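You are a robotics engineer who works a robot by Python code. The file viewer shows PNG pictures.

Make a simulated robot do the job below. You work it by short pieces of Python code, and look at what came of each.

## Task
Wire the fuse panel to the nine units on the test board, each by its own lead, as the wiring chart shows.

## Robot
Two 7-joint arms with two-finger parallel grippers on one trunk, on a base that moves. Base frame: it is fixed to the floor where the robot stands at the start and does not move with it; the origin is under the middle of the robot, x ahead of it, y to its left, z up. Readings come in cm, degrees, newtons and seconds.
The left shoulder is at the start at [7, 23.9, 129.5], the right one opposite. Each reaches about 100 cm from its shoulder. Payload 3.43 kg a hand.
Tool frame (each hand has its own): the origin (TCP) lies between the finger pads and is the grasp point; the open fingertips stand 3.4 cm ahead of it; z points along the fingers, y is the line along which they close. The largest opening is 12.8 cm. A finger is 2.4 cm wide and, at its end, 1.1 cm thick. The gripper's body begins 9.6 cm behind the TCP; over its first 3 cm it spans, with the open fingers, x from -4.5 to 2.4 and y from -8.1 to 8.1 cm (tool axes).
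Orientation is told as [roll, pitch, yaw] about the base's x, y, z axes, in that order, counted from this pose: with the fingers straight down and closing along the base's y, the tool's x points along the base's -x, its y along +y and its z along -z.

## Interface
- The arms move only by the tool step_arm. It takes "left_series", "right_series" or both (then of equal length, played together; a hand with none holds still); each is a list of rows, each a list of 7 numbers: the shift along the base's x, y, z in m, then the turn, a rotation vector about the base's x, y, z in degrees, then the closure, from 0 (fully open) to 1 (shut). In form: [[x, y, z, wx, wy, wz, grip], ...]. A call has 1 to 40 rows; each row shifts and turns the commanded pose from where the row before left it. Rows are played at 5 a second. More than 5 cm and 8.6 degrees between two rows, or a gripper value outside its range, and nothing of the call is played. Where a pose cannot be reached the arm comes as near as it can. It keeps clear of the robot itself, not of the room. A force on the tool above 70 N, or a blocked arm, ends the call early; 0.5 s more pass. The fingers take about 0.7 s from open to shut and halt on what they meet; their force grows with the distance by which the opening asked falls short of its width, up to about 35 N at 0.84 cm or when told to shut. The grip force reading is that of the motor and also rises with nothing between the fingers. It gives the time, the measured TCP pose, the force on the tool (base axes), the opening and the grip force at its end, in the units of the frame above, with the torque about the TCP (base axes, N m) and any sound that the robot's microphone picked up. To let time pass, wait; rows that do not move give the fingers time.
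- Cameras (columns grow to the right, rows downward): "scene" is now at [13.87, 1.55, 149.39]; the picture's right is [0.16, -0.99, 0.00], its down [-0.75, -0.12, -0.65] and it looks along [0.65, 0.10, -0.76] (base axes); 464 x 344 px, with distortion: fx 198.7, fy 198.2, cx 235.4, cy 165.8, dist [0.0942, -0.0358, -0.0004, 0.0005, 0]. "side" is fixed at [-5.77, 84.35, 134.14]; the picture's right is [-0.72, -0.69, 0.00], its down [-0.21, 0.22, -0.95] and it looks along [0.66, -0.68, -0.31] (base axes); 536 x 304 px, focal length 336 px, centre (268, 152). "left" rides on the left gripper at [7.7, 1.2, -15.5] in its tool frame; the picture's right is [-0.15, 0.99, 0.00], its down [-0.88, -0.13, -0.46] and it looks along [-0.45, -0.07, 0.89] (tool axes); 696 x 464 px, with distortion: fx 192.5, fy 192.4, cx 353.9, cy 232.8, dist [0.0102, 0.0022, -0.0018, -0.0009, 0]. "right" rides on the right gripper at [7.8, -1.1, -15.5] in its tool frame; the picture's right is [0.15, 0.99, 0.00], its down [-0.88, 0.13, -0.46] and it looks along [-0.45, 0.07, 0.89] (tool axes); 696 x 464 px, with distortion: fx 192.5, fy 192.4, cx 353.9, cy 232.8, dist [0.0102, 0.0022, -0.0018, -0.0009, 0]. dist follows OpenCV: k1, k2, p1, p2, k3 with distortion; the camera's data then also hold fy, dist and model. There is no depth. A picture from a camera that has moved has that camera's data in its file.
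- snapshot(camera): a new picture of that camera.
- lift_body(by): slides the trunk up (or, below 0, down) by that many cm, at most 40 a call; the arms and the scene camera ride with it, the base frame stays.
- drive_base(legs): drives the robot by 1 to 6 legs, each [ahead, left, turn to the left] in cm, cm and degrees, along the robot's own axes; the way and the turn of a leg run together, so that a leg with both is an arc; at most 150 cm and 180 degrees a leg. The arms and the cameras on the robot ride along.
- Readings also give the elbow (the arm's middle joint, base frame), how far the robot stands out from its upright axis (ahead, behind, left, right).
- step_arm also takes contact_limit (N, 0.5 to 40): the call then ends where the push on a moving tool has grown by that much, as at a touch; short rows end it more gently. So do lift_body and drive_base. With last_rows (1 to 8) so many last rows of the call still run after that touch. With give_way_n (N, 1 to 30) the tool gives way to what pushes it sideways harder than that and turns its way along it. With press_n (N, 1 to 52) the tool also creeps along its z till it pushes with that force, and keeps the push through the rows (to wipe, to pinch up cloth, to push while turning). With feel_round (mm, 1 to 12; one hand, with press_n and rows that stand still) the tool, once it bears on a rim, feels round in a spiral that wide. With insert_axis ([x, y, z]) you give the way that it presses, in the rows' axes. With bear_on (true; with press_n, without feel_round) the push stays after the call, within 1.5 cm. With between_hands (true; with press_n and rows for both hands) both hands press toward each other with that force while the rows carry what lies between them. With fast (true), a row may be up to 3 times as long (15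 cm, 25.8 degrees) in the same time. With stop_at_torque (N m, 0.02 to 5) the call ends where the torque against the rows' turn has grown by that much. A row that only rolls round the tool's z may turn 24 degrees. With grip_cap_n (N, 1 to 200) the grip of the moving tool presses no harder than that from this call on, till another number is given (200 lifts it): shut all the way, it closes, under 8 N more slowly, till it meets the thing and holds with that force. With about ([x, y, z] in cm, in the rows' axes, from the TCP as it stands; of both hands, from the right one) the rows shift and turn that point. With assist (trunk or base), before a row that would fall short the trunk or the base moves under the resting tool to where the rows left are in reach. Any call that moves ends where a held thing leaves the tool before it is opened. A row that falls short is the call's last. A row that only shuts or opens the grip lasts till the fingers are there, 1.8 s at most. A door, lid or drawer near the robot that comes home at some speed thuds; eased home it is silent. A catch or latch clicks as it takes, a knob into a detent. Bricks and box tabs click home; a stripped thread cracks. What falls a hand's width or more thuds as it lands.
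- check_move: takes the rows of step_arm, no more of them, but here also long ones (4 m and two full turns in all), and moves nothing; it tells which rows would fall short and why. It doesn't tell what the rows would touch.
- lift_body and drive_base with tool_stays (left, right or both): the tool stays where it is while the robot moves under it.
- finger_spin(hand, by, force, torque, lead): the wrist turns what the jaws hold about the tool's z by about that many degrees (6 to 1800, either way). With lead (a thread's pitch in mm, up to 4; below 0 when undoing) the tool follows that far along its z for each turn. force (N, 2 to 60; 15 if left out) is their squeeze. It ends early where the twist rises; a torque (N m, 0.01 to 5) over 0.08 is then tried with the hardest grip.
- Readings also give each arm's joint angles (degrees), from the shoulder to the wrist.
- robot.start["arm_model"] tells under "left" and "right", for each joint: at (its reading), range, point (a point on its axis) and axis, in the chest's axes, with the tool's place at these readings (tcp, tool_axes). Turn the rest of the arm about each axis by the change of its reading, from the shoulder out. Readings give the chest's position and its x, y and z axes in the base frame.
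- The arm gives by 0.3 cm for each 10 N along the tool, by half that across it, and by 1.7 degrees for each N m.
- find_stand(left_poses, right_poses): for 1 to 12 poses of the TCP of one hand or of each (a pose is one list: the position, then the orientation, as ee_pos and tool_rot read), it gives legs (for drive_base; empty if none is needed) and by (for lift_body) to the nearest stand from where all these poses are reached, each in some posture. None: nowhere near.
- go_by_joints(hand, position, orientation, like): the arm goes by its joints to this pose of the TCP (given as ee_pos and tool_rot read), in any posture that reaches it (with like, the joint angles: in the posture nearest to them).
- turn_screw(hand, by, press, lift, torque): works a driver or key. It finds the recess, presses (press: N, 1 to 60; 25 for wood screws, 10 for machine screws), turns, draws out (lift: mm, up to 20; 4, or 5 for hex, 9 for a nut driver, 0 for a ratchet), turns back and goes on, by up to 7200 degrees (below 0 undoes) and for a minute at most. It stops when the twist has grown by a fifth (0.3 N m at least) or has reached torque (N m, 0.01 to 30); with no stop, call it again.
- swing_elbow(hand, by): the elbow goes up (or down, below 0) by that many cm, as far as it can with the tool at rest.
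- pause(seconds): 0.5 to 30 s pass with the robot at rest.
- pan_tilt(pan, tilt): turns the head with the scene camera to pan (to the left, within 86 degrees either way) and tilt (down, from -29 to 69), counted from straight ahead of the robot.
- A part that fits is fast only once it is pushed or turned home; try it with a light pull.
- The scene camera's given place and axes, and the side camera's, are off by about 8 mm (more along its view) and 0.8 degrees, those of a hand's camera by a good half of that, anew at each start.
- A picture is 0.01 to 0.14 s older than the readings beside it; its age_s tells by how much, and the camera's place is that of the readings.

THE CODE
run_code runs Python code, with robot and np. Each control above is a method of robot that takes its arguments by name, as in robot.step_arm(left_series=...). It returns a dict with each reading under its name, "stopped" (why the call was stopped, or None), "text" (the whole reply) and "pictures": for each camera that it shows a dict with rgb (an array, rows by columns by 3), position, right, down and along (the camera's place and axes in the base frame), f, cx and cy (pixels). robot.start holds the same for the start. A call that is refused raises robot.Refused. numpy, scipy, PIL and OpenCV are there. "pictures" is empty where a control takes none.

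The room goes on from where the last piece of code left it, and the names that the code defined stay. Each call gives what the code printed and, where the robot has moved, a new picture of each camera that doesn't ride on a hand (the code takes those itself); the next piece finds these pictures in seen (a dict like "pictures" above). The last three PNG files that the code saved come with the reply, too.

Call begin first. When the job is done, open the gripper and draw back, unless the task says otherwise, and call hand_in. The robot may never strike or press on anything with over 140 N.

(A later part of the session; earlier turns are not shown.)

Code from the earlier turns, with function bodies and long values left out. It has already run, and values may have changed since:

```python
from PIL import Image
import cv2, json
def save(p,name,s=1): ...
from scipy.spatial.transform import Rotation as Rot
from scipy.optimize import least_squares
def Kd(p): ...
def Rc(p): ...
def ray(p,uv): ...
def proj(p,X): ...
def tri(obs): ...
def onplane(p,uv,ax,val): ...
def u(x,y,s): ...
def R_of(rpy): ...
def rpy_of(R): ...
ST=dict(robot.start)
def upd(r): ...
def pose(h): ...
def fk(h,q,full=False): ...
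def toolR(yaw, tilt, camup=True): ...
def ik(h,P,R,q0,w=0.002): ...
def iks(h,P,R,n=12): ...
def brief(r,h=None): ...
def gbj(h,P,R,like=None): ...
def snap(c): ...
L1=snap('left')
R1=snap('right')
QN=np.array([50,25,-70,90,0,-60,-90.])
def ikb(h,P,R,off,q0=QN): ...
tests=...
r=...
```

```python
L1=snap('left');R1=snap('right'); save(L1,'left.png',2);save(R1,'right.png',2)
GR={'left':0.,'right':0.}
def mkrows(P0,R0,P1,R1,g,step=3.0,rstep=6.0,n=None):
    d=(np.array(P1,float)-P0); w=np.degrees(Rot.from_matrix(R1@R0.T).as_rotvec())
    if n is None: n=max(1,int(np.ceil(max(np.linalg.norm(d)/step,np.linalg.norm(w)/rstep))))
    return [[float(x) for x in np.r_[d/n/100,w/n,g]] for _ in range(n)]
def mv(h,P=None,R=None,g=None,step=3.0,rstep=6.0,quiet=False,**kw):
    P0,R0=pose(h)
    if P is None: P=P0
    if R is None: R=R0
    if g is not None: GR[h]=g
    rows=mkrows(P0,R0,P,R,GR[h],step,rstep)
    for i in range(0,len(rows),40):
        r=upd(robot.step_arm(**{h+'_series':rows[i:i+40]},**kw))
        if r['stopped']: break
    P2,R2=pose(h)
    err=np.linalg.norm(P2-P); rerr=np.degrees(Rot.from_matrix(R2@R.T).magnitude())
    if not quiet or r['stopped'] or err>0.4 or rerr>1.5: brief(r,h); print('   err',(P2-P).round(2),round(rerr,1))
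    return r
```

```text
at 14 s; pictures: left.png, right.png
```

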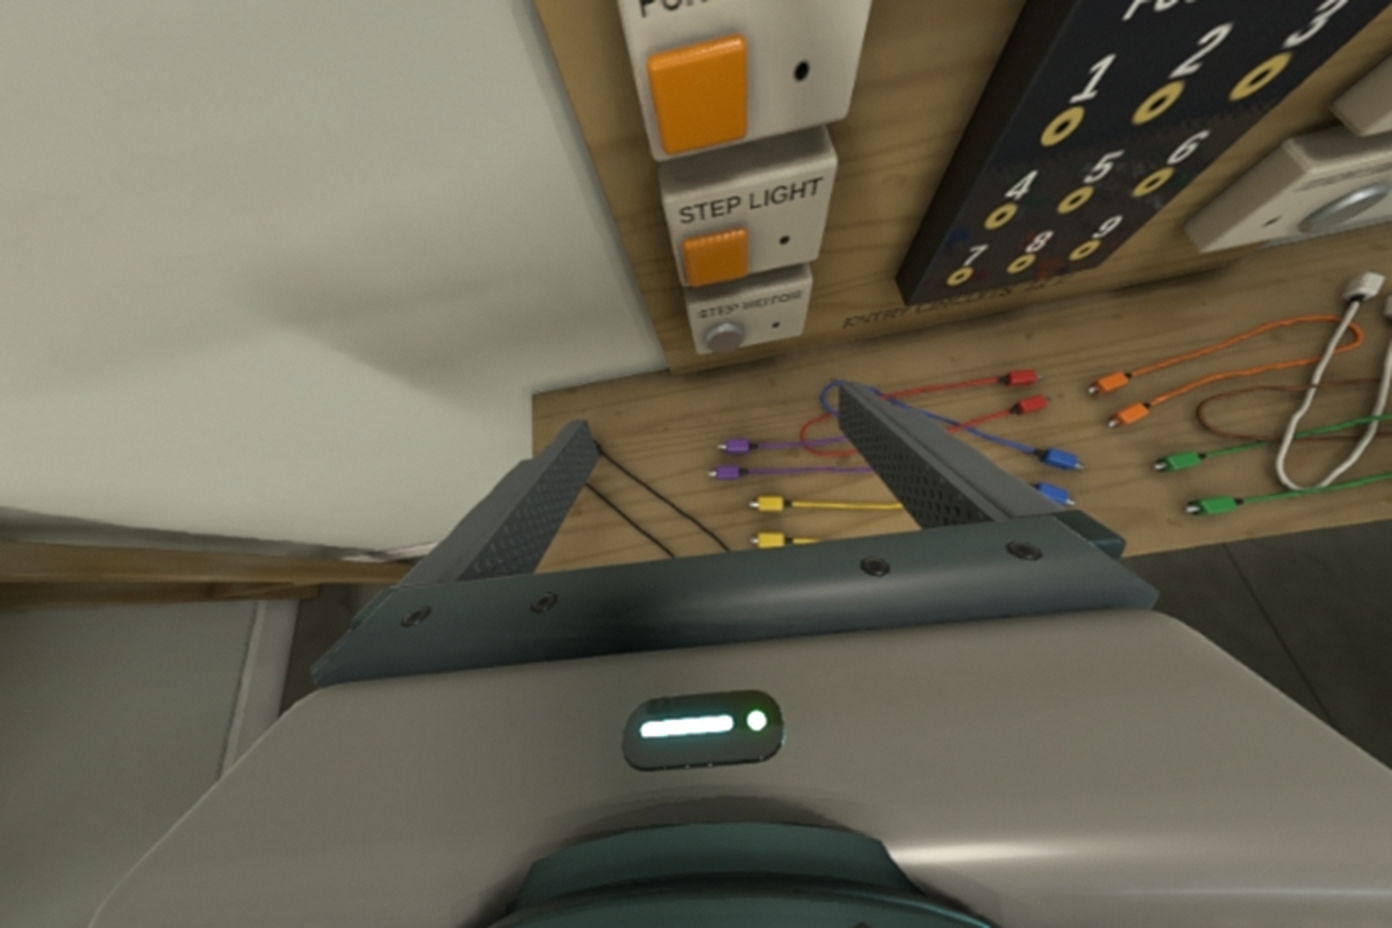

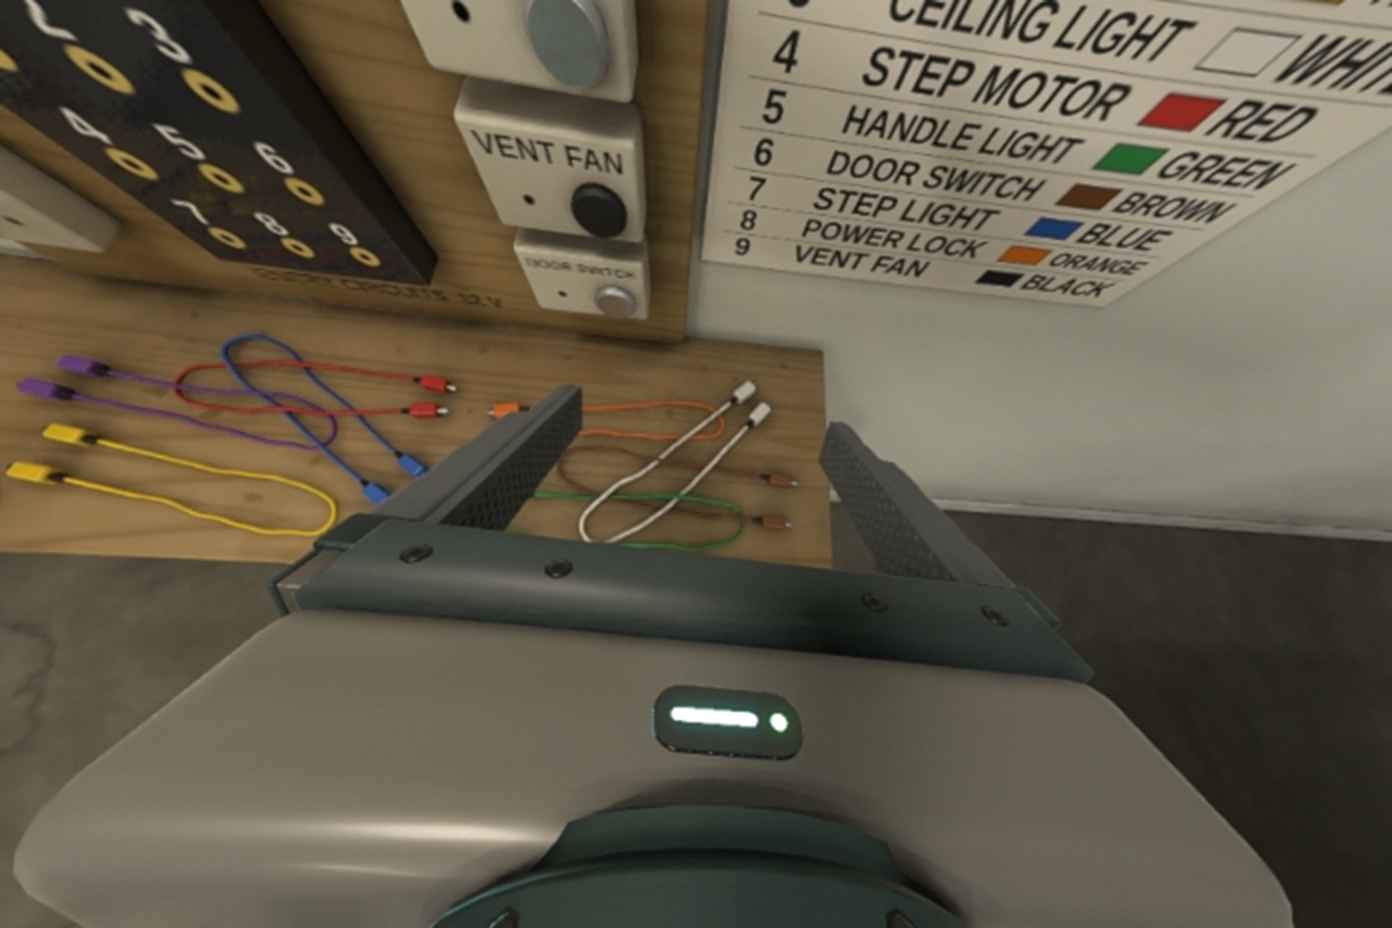

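```python
VIEWS=[]
def view(h):
    p=snap(h); P,R=pose(h); p['h']=h; p['P']=P; p['R']=R; VIEWS.append(p); return p
mv('left',[54,48,103])
mv('right',[58,-30,108],toolR(0,75)); a=view('right')
mv('right',[60,-10,105],toolR(0,75)); b=view('right')
mv('right',[60,8,104],toolR(0,85)); c=view('right')
save(a,'a.png',1.5);save(b,'b.png',1.5);save(c,'c.png',1.5)
```

```text
left pos [54.24, 48.2, 103.04] rot [-0.1, 44.9, 179.9] F [-0.6, -0.5, -0.4] gap 12.8 gf 0.0 q [  54.   77.  -68.  132.   35.  -62. -114.] elb [15.03, 72.93, 123.34]
   err [0.24 0.2  0.04] 0.1
right pos [58.0, -30.06, 107.9] rot [0.2, 74.9, -180.0] F [1.0, -0.5, 0.6] gap 12.82 gf 0.0 q [ 42.  75. -65. 133. -10. -57. -91.] elb [14.32, -56.32, 119.75]
   err [ 0.   -0.06 -0.1 ] 0.2
right pos [60.12, -9.92, 105.02] rot [0.1, 75.3, -179.6] F [-0.5, -0.8, 0.2] gap 12.82 gf 0.1 q [  46.   43.  -71.  132.  -16.  -83. -102.] elb [28.52, -42.68, 106.79]
   err [0.12 0.08 0.02] 0.4
right pos [59.98, 7.94, 104.14] rot [-1.0, 84.9, 178.6] F [0.3, -0.8, -0.1] gap 12.82 gf 0.0 q [  45.   17.  -80.  117.  -36.  -92. -103.] elb [34.11, -25.64, 100.47]
   err [-0.02 -0.06  0.14] 0.4
at 22 s; pictures: scene, side, a.png, b.png, c.png
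```

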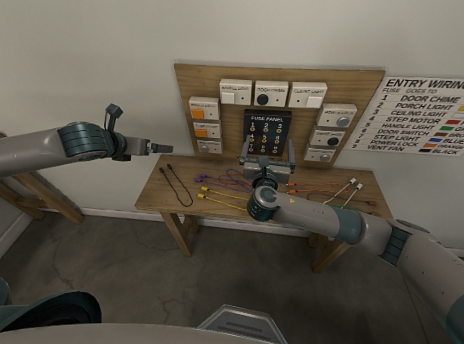

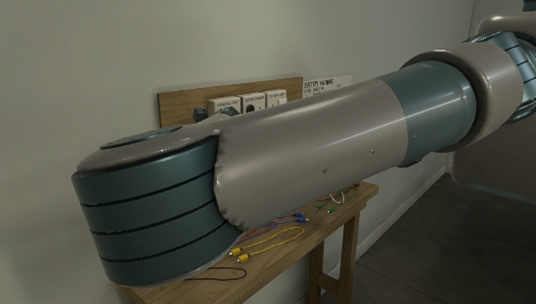

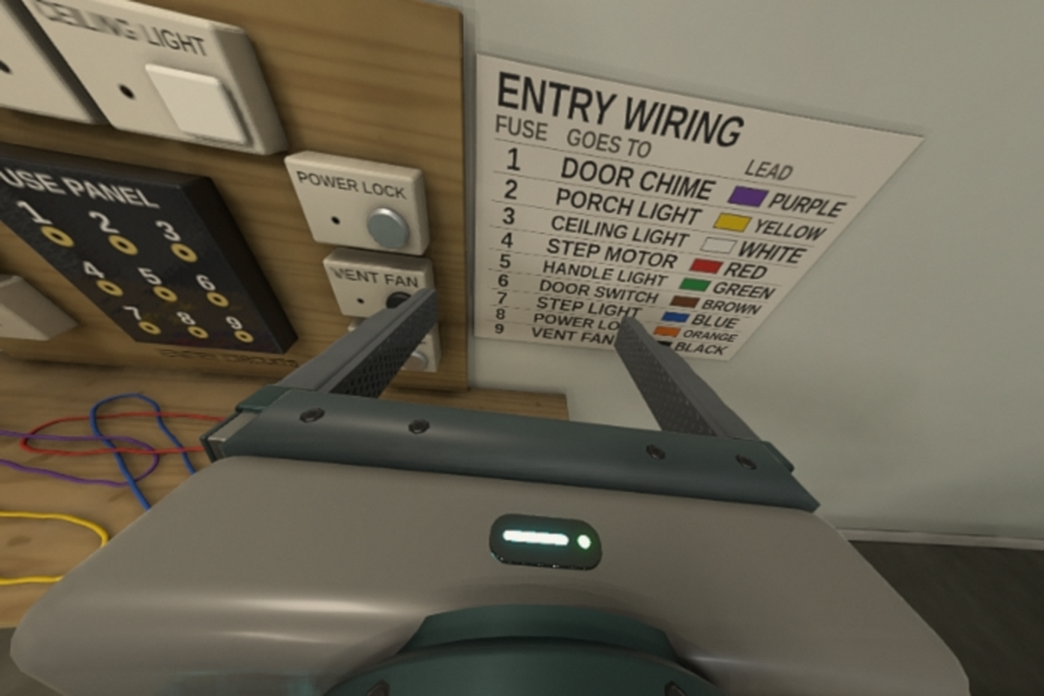

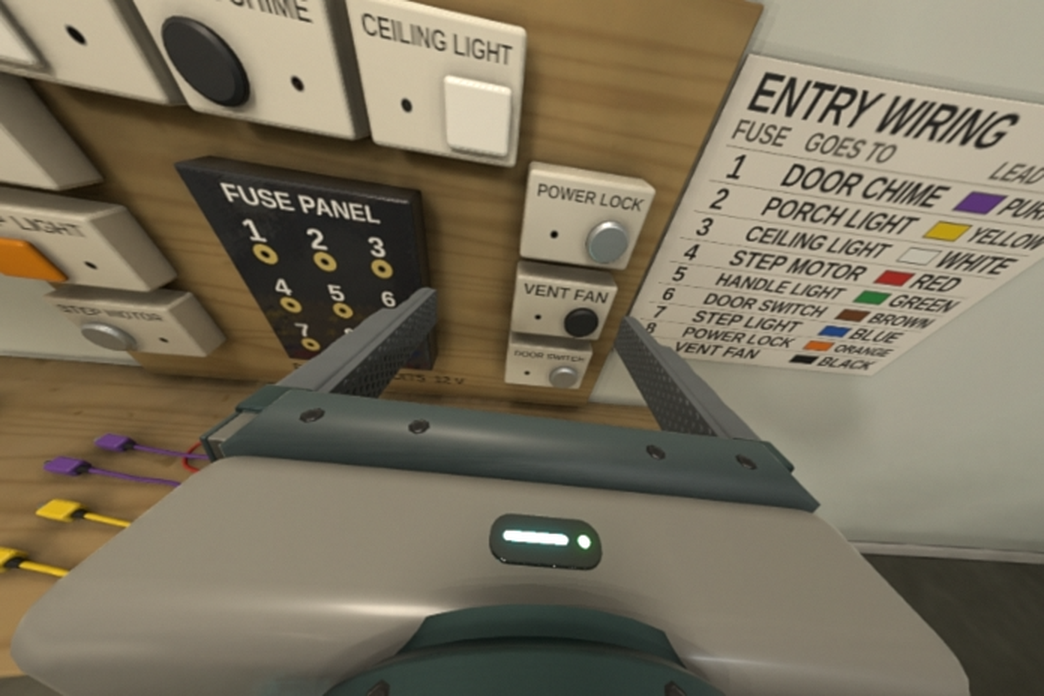

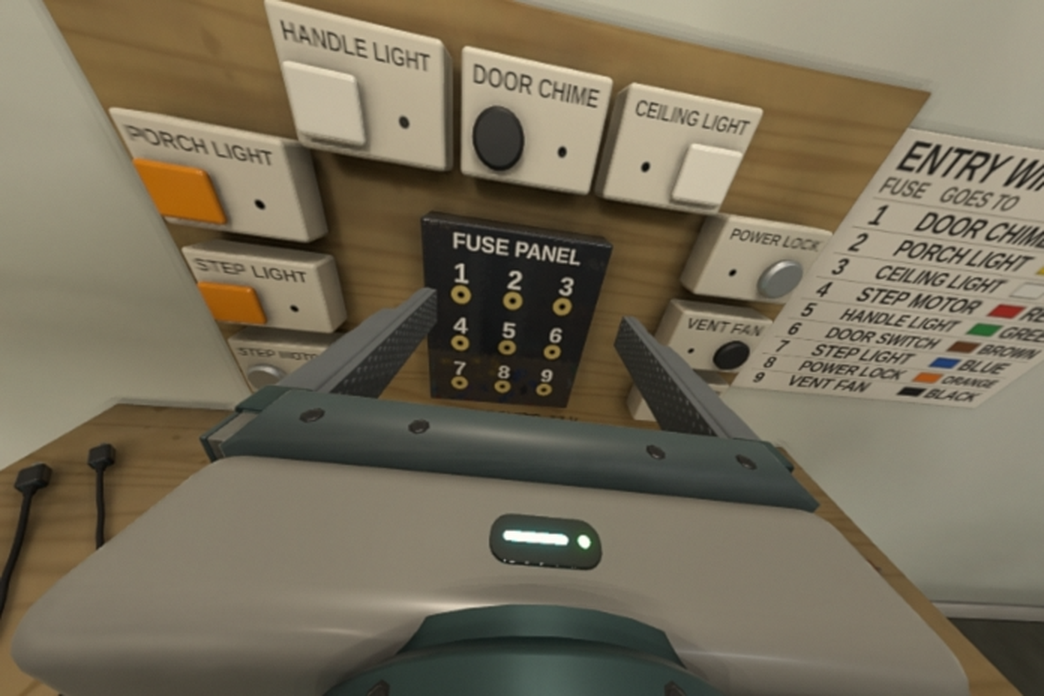

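```python
oc={'1':(461,294),'2':(512,300),'3':(562,306),'4':(460,343),'5':(506,347),'6':(552,352),'7':(459,382),'8':(502,386),'9':(544,389),'handle':(404,122),'chime':(562,152),'ceiling':(645,166),'porch':(260,204),'steplight':(294,308),'power':(732,272),'vent':(690,350)}
ob={'1':(265,253),'2':(324,261),'3':(381,268),'4':(290,304),'5':(342,311),'7':(310,344),'handle':(76,35),'chime':(297,84),'ceiling':(406,105),'steplight':(90,265),'stepmotor':(164,340),'power':(553,234),'vent':(537,317),'doorsw':(526,373)}
oa={'1':(57,237),'2':(122,245),'3':(183,253),'4':(108,287),'5':(164,294),'6':(217,299),'7':(149,328),'8':(197,333),'9':(243,336),'ceiling':(126,91),'power':(334,219),'vent':(359,300)}
oR={'doorsw':(562,293),'vent':(529,199),'power':(461,11)}; oL={'porch':(801,70),'steplight':(784,240),'stepmotor':(775,325)}
SK={}
for k in list(oc)+['stepmotor','doorsw']:
    obs=[(p,u(*o[k],s)) for p,o,s in((a,oa,1.5),(b,ob,1.5),(c,oc,1.5),(R1,oR,2),(L1,oL,2)) if k in o]
    SK[k],e=tri(obs); print(k,SK[k],e)
def rollR(R,deg): return R@Rot.from_euler('z',deg,degrees=True).as_matrix()
for P,yaw,t,ro in [([62,8,94],0,70,0),([62,8,96],0,45,0),([62,8,108],0,45,0),([62,18,108],0,55,0),([62,22,96],10,50,0),([61,10,98],25,60,-20),([61,4,98],-25,60,25),([62,-10,90],0,50,0),([62,-10,100],0,45,0),([60,-5,104],0,70,-30),([62,-4,112],0,45,0)]:
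    mv('right',P,rollR(toolR(yaw,t),ro),quiet=True); view('right')
mv('right',[54,-30,103],toolR(0,45))
def sheet(ims,name,cols=3,s=1.0):
    ims=[cv2.resize(i,None,fx=s,fy=s,interpolation=cv2.INTER_AREA if s<1 else cv2.INTER_CUBIC) for i in ims]
    hh=max(i.shape[0] for i in ims); ww=max(i.shape[1] for i in ims)
    rows=(len(ims)+cols-1)//cols; out=np.zeros((rows*hh,cols*ww,3),np.uint8)
    for n,i in enumerate(ims): out[n//cols*hh:n//cols*hh+i.shape[0],n%cols*ww:n%cols*ww+i.shape[1]]=i
    Image.fromarray(out).save(name)
sheet([v['rgb'][:300] for v in VIEWS[3:]],'a.png',3,0.7)
```

```text
1 [ 71.54  14.48 102.05] [0.14, 0.1, 0.07]
2 [ 71.82   9.56 102.05] [0.11, 0.07, 0.08]
3 [ 72.05   4.53 102.07] [0.13, 0.09, 0.07]
4 [71.56 14.53 96.59] [0.05, 0.08, 0.04]
5 [71.86  9.61 96.49] [0.08, 0.1, 0.11]
6 [72.09  4.56 96.55] [0.01, 0.01]
7 [71.67 14.6  90.99] [0.11, 0.07, 0.08]
8 [71.81  9.58 91.01] [0.1, 0.1]
9 [72.1   4.54 91.14] [0.05, 0.05]
handle [ 71.39  18.64 114.55] [0.04, 0.04]
chime [ 71.96   7.11 114.52] [0.03, 0.03]
ceiling [ 72.21   0.44 114.54] [0.06, 0.08, 0.07]
porch [ 70.08  29.58 107.76] [0.02, 0.02]
steplight [70.33 29.61 98.83] [0.15, 0.18, 0.06]
power [ 72.91 -11.04 107.5 ] [0.17, 0.03, 0.1, 0.26]
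vent [ 72.98 -11.01  98.5 ] [0.2, 0.03, 0.1, 0.24]
stepmotor [70.55 29.59 89.78] [0.04, 0.04]
doorsw [ 73.32 -11.02  89.14] [0.0, 0.0]
right pos [54.08, -30.19, 102.93] rot [-0.2, 45.1, -179.9] F [0.3, -0.3, -0.5] gap 12.82 gf 0.0 q [  34.   71.  -42.  133.   36.  -70. -121.] elb [14.89, -55.88, 117.09]
   err [ 0.08 -0.19 -0.07] 0.3
at 44 s; pictures: scene, side, a.png
```

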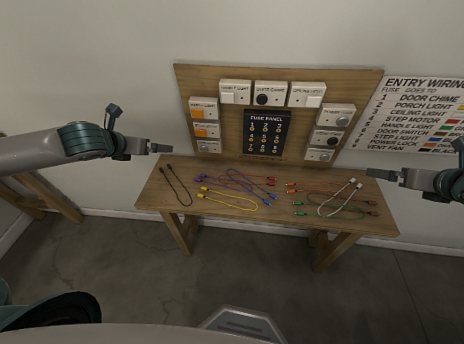

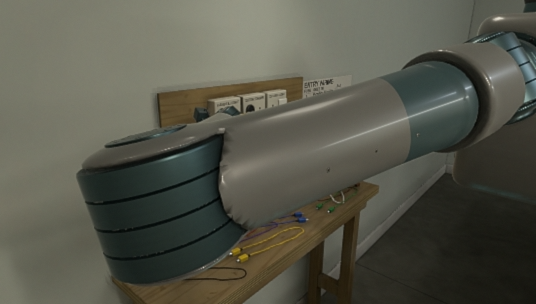

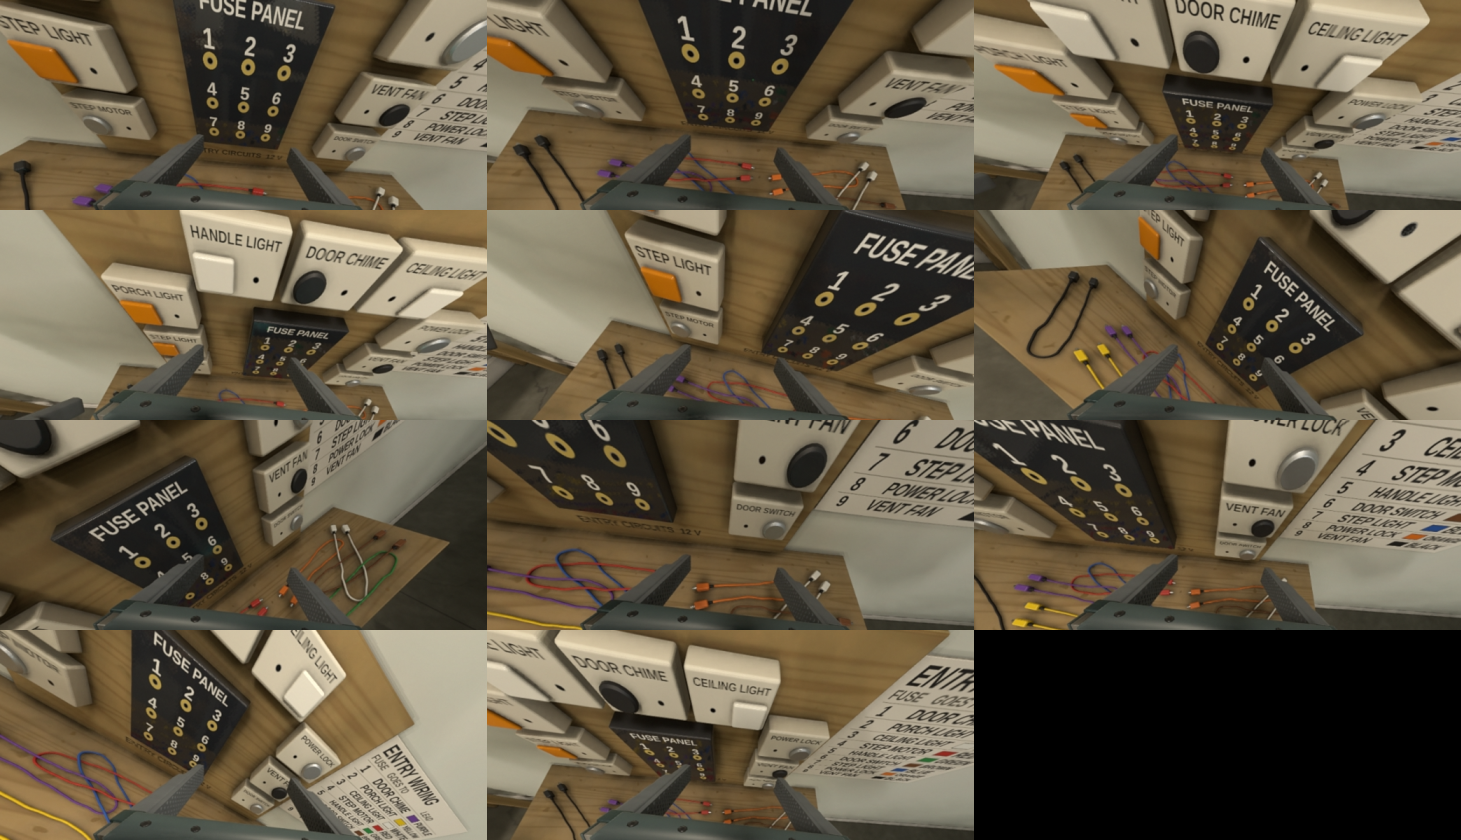

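```python
for P,yaw,t,ro in [([58,38,106],0,70,0),([60,22,105],0,75,0),([60,10,104],0,85,0),([62,9,94],0,70,0),([62,9,96],0,45,0),([62,9,108],0,45,0),([62,0,108],0,55,0),([62,-4,96],-10,50,0),([61,8,98],-25,60,20),([61,14,98],25,60,-25),([61,28,90],0,50,0),([61,28,100],0,45,0),([60,22,104],0,70,30),([61,20,112],0,45,0)]:
    mv('left',P,rollR(toolR(yaw,t),ro),quiet=True); view('left')
mv('left',[54,46,103],toolR(0,45))
BY=np.radians(4.1); NB=np.array([np.cos(BY),np.sin(BY),0]); UB=np.array([-np.sin(BY),np.cos(BY),0]); ZB=np.array([0,0,1.])
def rect(p,C,e1,e2,half,res):
    # plane patch about C: image right = e1, image up = e2
    h1,h2=(half,half) if np.isscalar(half) else half
    xs=np.arange(-round(h1/res),round(h1/res)+1)*res; ys=np.arange(-round(h2/res),round(h2/res)+1)*res
    X=np.array(C,float)+xs[None,:,None]*e1-ys[:,None,None]*e2
    cc=(X.reshape(-1,3)-np.array(p['position']))@Rc(p); K,d=Kd(p)
    z=np.maximum(cc[:,2],1e-3); x=cc[:,0]/z; y=cc[:,1]/z; r2=np.minimum(x*x+y*y,30); k=1+d[0]*r2+d[1]*r2*r2
    uu=K[0,0]*(x*k+2*d[2]*x*y+d[3]*(r2+2*x*x))+K[0,2]; vv=K[1,1]*(y*k+d[2]*(r2+2*y*y)+2*d[3]*x*y)+K[1,2]
    return cv2.remap(p['rgb'],uu.reshape(X.shape[:2]).astype(np.float32),vv.reshape(X.shape[:2]).astype(np.float32),cv2.INTER_CUBIC)
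sheet([rect(v,SK[k],-UB,ZB,1.5,0.05) for k in ['1','5','9','vent','stepmotor','chime'] for v in VIEWS],'a.png',len(VIEWS),0.9)
```

```text
left pos [54.19, 46.1, 103.04] rot [-0.1, 45.1, 179.6] F [0.8, 0.0, -0.1] gap 12.8 gf 0.0 q [  38.   72.  -48.  133.   35.  -69. -119.] elb [15.48, 71.8, 118.65]
   err [0.19 0.1  0.04] 0.4
at 74 s; pictures: scene, side, a.png
```

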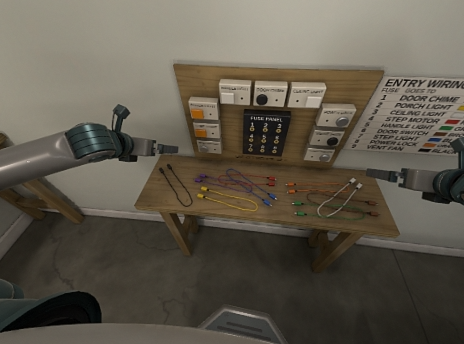

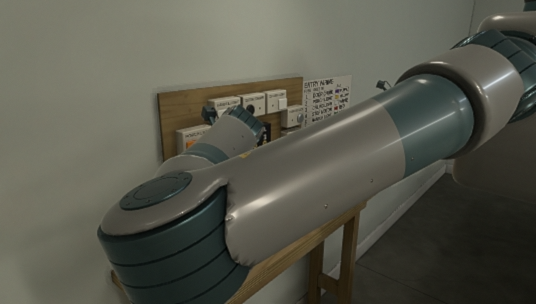

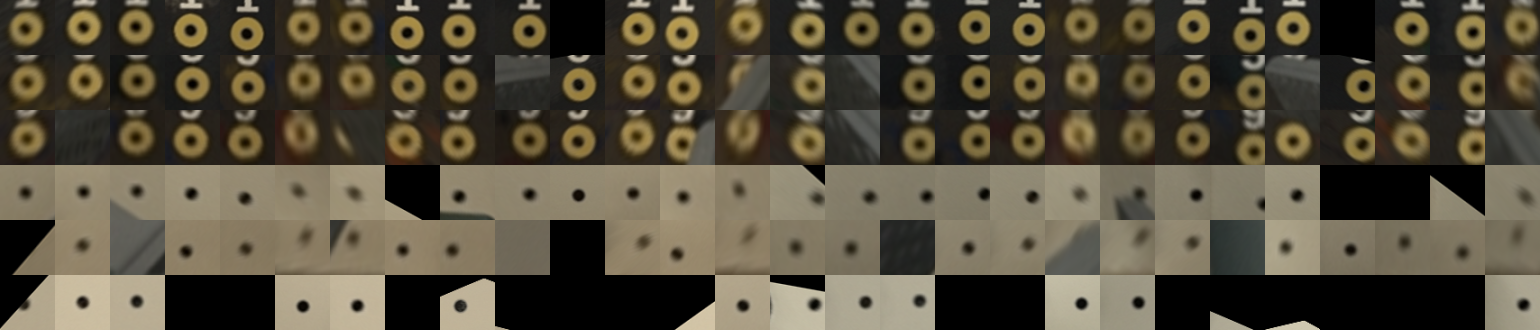

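```python
def tmpl(kind,res,blur):
    hw=1.15 if kind=='ring' else 0.9
    n=int(round(hw/res)); y,x=np.mgrid[-n:n+1,-n:n+1]*res; r=np.hypot(x,y)
    t=((r>0.33)&(r<0.9)).astype(np.float32) if kind=='ring' else (r>0.33).astype(np.float32)
    return cv2.GaussianBlur(t,(0,0),blur/res)
def findsock(p,C,kind,search=1.5,res=0.04):
    d=np.linalg.norm(C-p['position']); blur=max(0.06,d/192*0.9)
    T=tmpl(kind,res,blur); n=T.shape[0]//2
    uv=proj(p,C)
    if not(12<uv[0]<684 and 10<uv[1]<300) or (C-p['position'])@p['along']<3: return None
    im=rect(p,C,-UB,ZB,search+n*res,res).astype(np.float32)
    g=(im[...,0]+im[...,1])/2-0.7*im[...,2] if kind=='ring' else im.mean(2)
    m=cv2.matchTemplate(g,T,cv2.TM_CCOEFF_NORMED); _,sc,_,(i,j)=cv2.minMaxLoc(m)
    if not(0<i<m.shape[1]-1 and 0<j<m.shape[0]-1): return None
    di=.5*(m[j,i-1]-m[j,i+1])/(m[j,i-1]-2*m[j,i]+m[j,i+1]); dj=.5*(m[j-1,i]-m[j+1,i])/(m[j-1,i]-2*m[j,i]+m[j+1,i])
    c0=(m.shape[0]-1)/2
    X=C+(i+di-c0)*res*(-UB)-(j+dj-c0)*res*ZB
    return X,proj(p,X),sc
OBS=[]
for vi,v in enumerate(VIEWS):
    for k in SK:
        f=findsock(v,SK[k],'ring' if k.isdigit() else 'dot')
        if f and f[2]>0.86: OBS.append((vi,k,f[1]))
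print(len(OBS))
keys=list(SK)
def corr(p,c):
    q=dict(p); R=Rc(p); q['position']=np.array(p['position'])+R@c[:3]; R2=R@Rot.from_rotvec(np.radians(c[3:6])).as_matrix()
    q['right'],q['down'],q['along']=R2.T; return q
def resid(x,OBS):
    cl={'left':x[:6],'right':x[6:12]}; S=x[15:].reshape(-1,3); out=[]
    cv=[corr(v,cl[v['h']]) for v in VIEWS]
    for vi,v in enumerate(cv):
        o=[(k,uv) for i,k,uv in OBS if i==vi]
        if not o: continue
        X=np.array([S[keys.index(k)] for k,_ in o])+(x[12:15] if v['h']=='left' else 0)
        out.append((np.atleast_2d(proj(v,X))-np.array([uv for _,uv in o])).ravel())
    return np.r_[np.concatenate(out),x[:12]*1.0,x[12:15]*1.0]
x0=np.r_[np.zeros(15),np.array([SK[k] for k in keys]).ravel()]
s=least_squares(resid,x0,args=(OBS,),loss='soft_l1',f_scale=0.7); x=s.x
print('left',x[:6],'right',x[6:12],'off',x[12:15]); e=s.fun[:-15].reshape(-1,2); print(np.sqrt((e**2).mean()),np.median(np.abs(e)))
for k,X in zip(keys,x[15:].reshape(-1,3)): print(k,X,round(X@NB,2),round(X@UB,2))
for vi in range(len(VIEWS)):
    ee=e[[i for i,o in enumerate(OBS) if o[0]==vi]]; print(vi,len(ee),ee.mean(0),ee.std(0))
```

```text
360
left [-0.3   0.51  0.29 -0.32  0.24 -0.19] right [ 0.04  0.44 -0.13 -0.4   0.11  0.03] off [ 0.02 -0.15 -0.14]
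0.5839755142206121 0.3026640876043558
1 [ 71.22  14.41 101.54] 72.07 9.28
2 [ 71.48   9.4  101.55] 71.97 4.27
3 [ 71.75   4.41 101.56] 71.88 -0.73
4 [71.21 14.4  96.04] 72.05 9.27
5 [71.44  9.41 96.09] 71.93 4.28
6 [71.71  4.42 96.09] 71.84 -0.72
7 [71.17 14.41 90.59] 72.01 9.28
8 [71.43  9.41 90.59] 71.92 4.28
9 [71.69  4.42 90.59] 71.82 -0.72
handle [ 71.    18.47 114.06] 72.14 13.35
chime [ 71.59   6.99 114.07] 71.9 1.86
ceiling [ 71.94   0.3  114.08] 71.77 -4.84
porch [ 70.43  29.98 107.04] 72.4 24.86
steplight [70.38 30.   97.99] 72.35 24.89
power [ 72.55 -11.2  107.1 ] 71.56 -16.36
vent [ 72.51 -11.19  98.09] 71.53 -16.34
stepmotor [70.38 30.   88.99] 72.35 24.89
doorsw [ 72.55 -11.21  89.04] 71.56 -16.37
0 12 [ 0.19 -0.29] [0.34 0.16]
1 14 [-0.56  0.17] [0.13 0.18]
2 16 [0.07 0.15] [0.21 0.21]
3 14 [ 0.35 -0.22] [0.22 0.15]
4 13 [ 0.34 -0.8 ] [0.29 0.34]
5 18 [-0.59  0.05] [0.21 0.15]
6 14 [-0.63 -0.17] [0.4 0.2]
7 12 [ 0.54 -0.04] [0.25 0.27]
8 11 [-0.08  1.14] [0.24 0.25]
9 9 [ 0.24 -0.03] [0.13 0.19]
10 7 [0.33 0.58] [0.58 0.29]
11 13 [-0.57  0.71] [0.22 0.11]
12 14 [ 0.12 -0.68] [0.18 0.22]
13 15 [0.27 0.04] [0.17 0.17]
14 13 [0.02 0.11] [0.14 0.09]
15 15 [ 0.53 -0.06] [0.25 0.15]
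16 16 [-0.54 -0.46] [0.26 0.18]
17 13 [-1.88  0.61] [0.5  0.27]
18 13 [-0.32 -0.36] [0.15 0.19]
19 17 [ 1.19 -0.06] [0.48 0.14]
20 14 [-0.24  0.13] [0.37 0.2 ]
21 12 [0.97 0.21] [0.64 0.3 ]
22 8 [-0.43 -1.02] [0.19 0.27]
23 10 [0.59 0.06] [0.17 0.07]
24 7 [-0.43 -0.38] [0.17 0.26]
25 12 [-0.13  0.41] [0.17 0.16]
26 12 [0.5  0.38] [0.47 0.27]
27 16 [-0.16 -0.07] [0.16 0.14]
at 74 s; pictures: none, as the robot has not moved
```

```python
CC={'left':x[:6].copy(),'right':x[6:12].copy()}; OFFL=x[12:15].copy()
BY=np.radians(2.96); NB=np.array([np.cos(BY),np.sin(BY),0]); UB=np.array([-np.sin(BY),np.cos(BY),0])
SK={k:X.copy() for k,X in zip(keys,x[15:].reshape(-1,3))}
dN=np.mean([X@NB for X in SK.values()]); print(dN,[round(X@NB-dN,2) for X in SK.values()])
for k in SK: SK[k]+=NB*(dN-SK[k]@NB)
def look(h):
    p=corr(snap(h),CC[h]); P,R=pose(h); p['h']=h; p['P']=P; p['R']=R; p['gap']=ST[h+'_finger_gap']; return p
EX=np.array([1.,0,0]);EY=np.array([0,1.,0])
T=[]
mv('left',[50,42,86],toolR(0,27),quiet=True); T.append(look('left'))
mv('left',[50,18,86],toolR(0,27),quiet=True); T.append(look('left'))
mv('right',[50,-25,86],toolR(0,27),quiet=True); T.append(look('right'))
save(T[0],'a.png',2);save(T[1],'b.png',2);save(T[2],'c.png',2)
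```

```text
71.85150563276748 [np.float64(0.02), np.float64(0.02), np.float64(0.03), np.float64(0.0), np.float64(-0.02), np.float64(-0.01), np.float64(-0.04), np.float64(-0.03), np.float64(-0.03), np.float64(0.01), np.float64(0.0), np.float64(0.0), np.float64(0.04), np.float64(-0.01), np.float64(0.02), np.float64(-0.01), np.float64(-0.01), np.float64(0.02)]
at 82 s; pictures: scene, side, a.png, b.png, c.png
```

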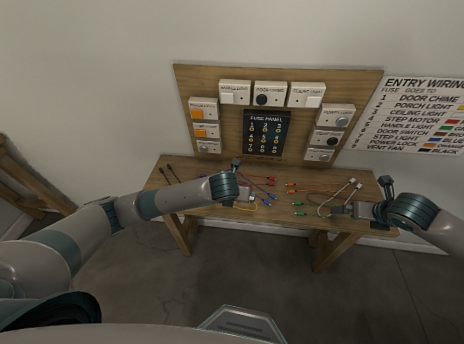

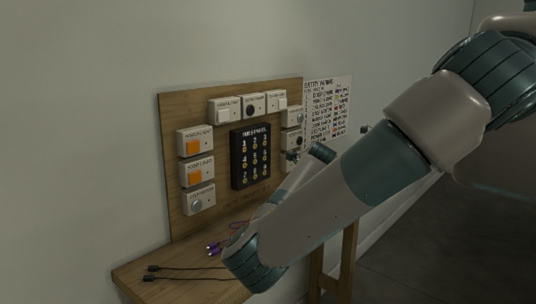

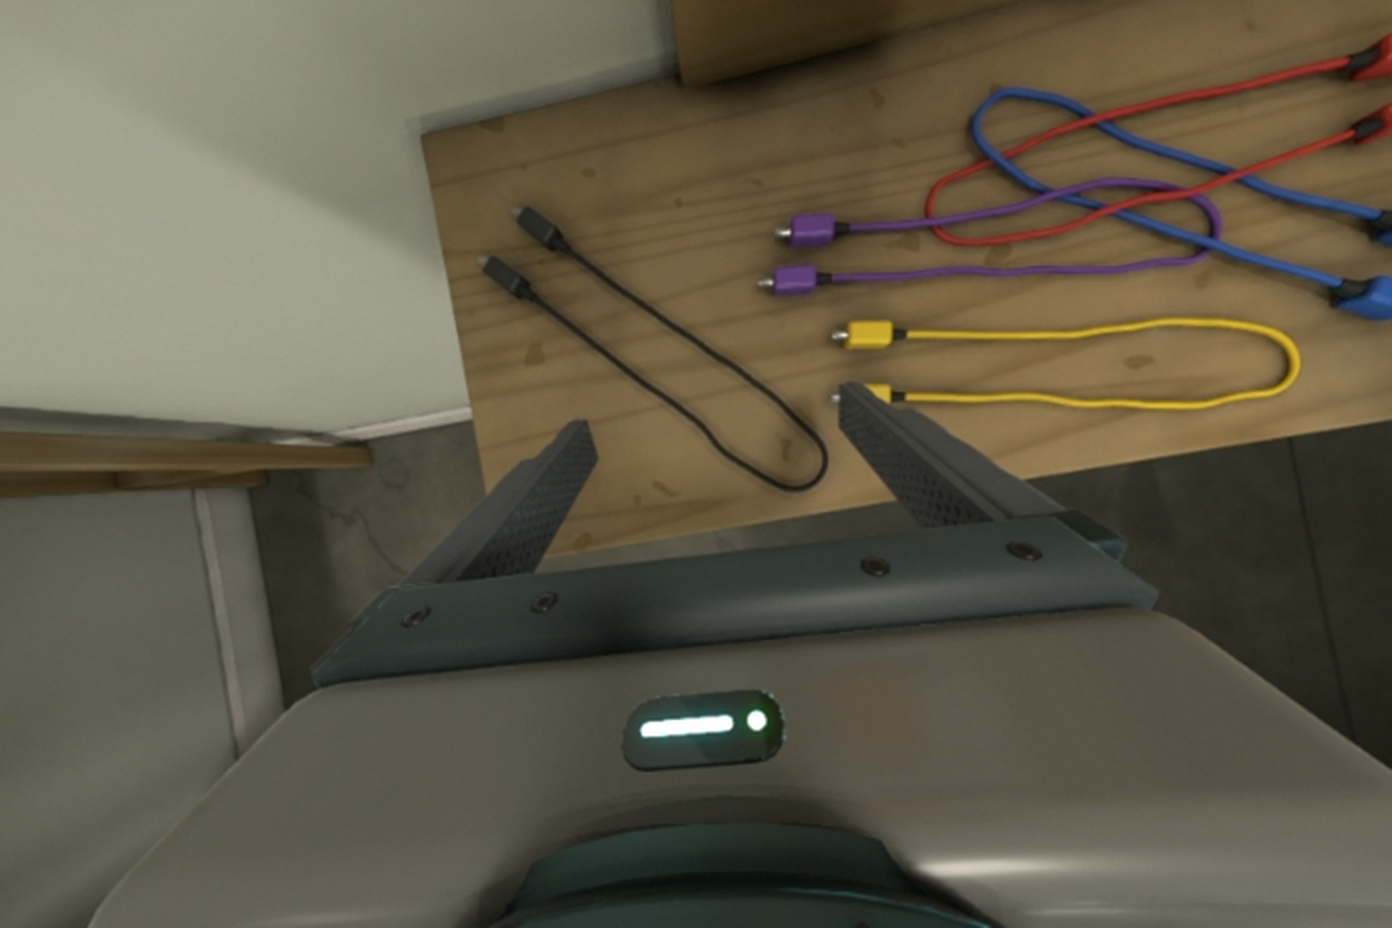

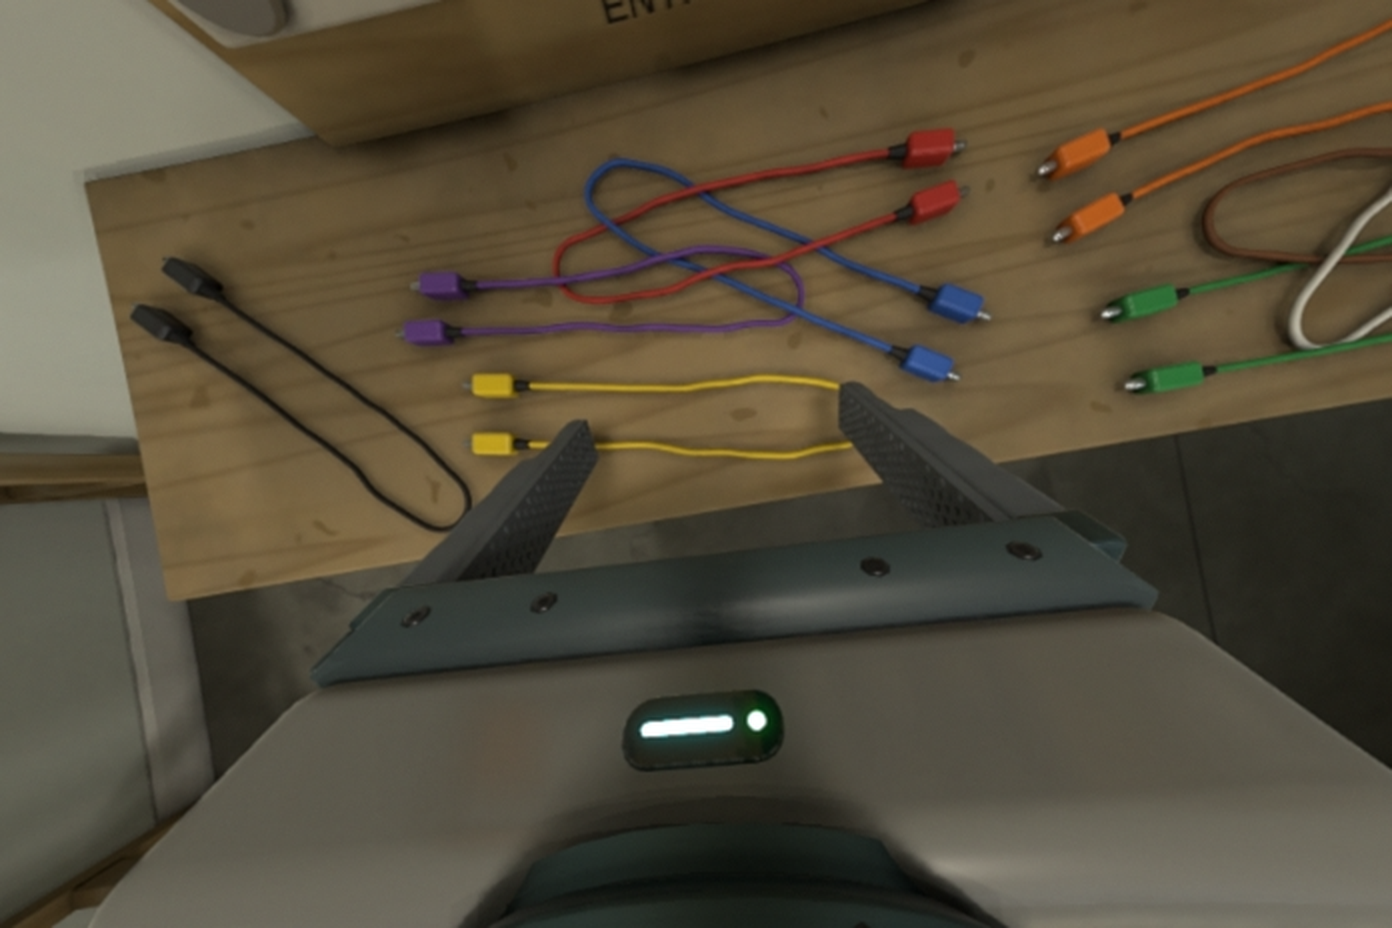

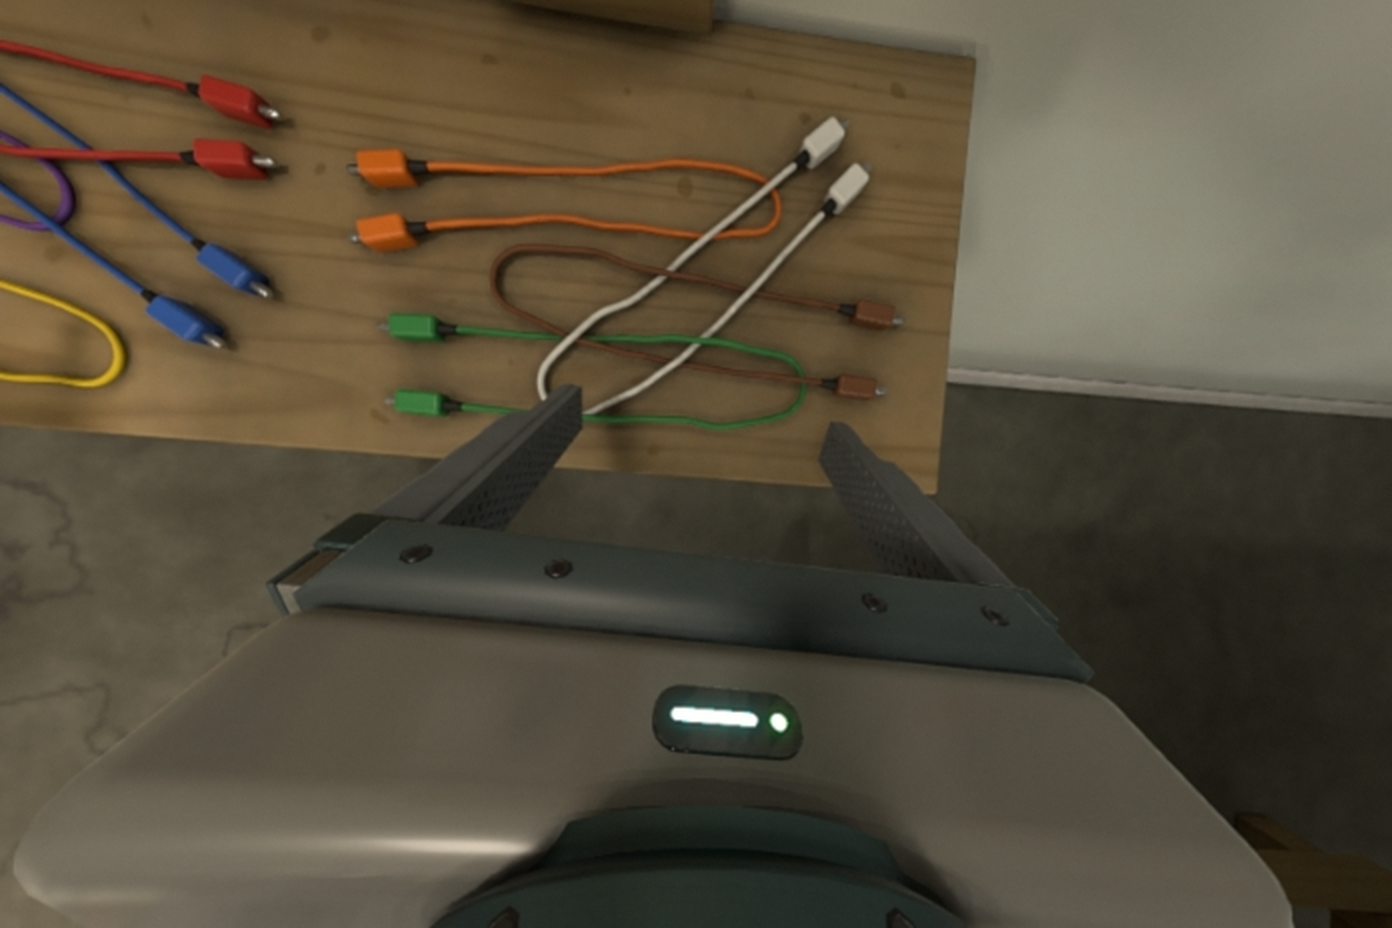

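```python
from PIL import ImageDraw
a,b,c=T
print(tri([(a,u(423,135,2)),(b,u(87,183,2))]),tri([(a,u(1138,361,2)),(b,u(742,414,2))]),tri([(b,u(965,58,2)),(c,u(320,34,2))]),tri([(b,u(1100,407,2)),(c,u(377,415,2))]))
print('pin',tri([(a,u(776,233,2)),(b,u(410,287,2))]),tri([(b,u(1103,316,2)),(c,u(377,326,2))]),tri([(b,u(990,318,2)),(c,u(270,296,2))]))
def top(p,x0,x1,y0,y1,z,res=0.03,grid=2):
    C=np.array([(x0+x1)/2,(y0+y1)/2,z]); im=rect(p,C,-EY,EX,((y1-y0)/2,(x1-x0)/2),res)
    I=Image.fromarray(im); d=ImageDraw.Draw(I)
    for xx in np.arange(np.ceil(x0/grid)*grid,x1,grid):
        v=(x1-xx)/res; d.line([(0,v),(6,v)],fill=(255,255,0)); d.text((8,v-5),'%g'%xx,fill=(255,255,0))
        for yy in np.arange(np.ceil(y0/grid)*grid,y1,grid):
            w=(y1-yy)/res; d.rectangle([w-.5,v-.5,w+.5,v+.5],fill=(0,255,255))
    for yy in np.arange(np.ceil(y0/grid)*grid,y1,grid):
        w=(y1-yy)/res; d.line([(w,0),(w,6)],fill=(255,255,0)); d.text((w-6,8),'%g'%yy,fill=(255,255,0))
    return np.array(I)
Image.fromarray(top(b,48,78,-3,40,77.0,0.03)).save('a.png')
Image.fromarray(top(c,48,78,-43,0,77.0,0.03)).save('b.png')
```

```text
(array([73.41, 58.93, 77.8 ]), [0.0, 0.0]) (array([52.16, 16.43, 78.33]), [0.02, 0.02]) (array([71.78,  0.44, 77.9 ]), [0.04, 0.04]) (array([49.74, -4.96, 78.06]), [0.02, 0.02])
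pin (array([62.88, 36.67, 78.97]), [0.03, 0.03]) (array([54.98, -4.97, 78.83]), [0.06, 0.06]) (array([55.84,  1.07, 78.66]), [0.01, 0.01])
at 82 s; pictures: a.png, b.png
```

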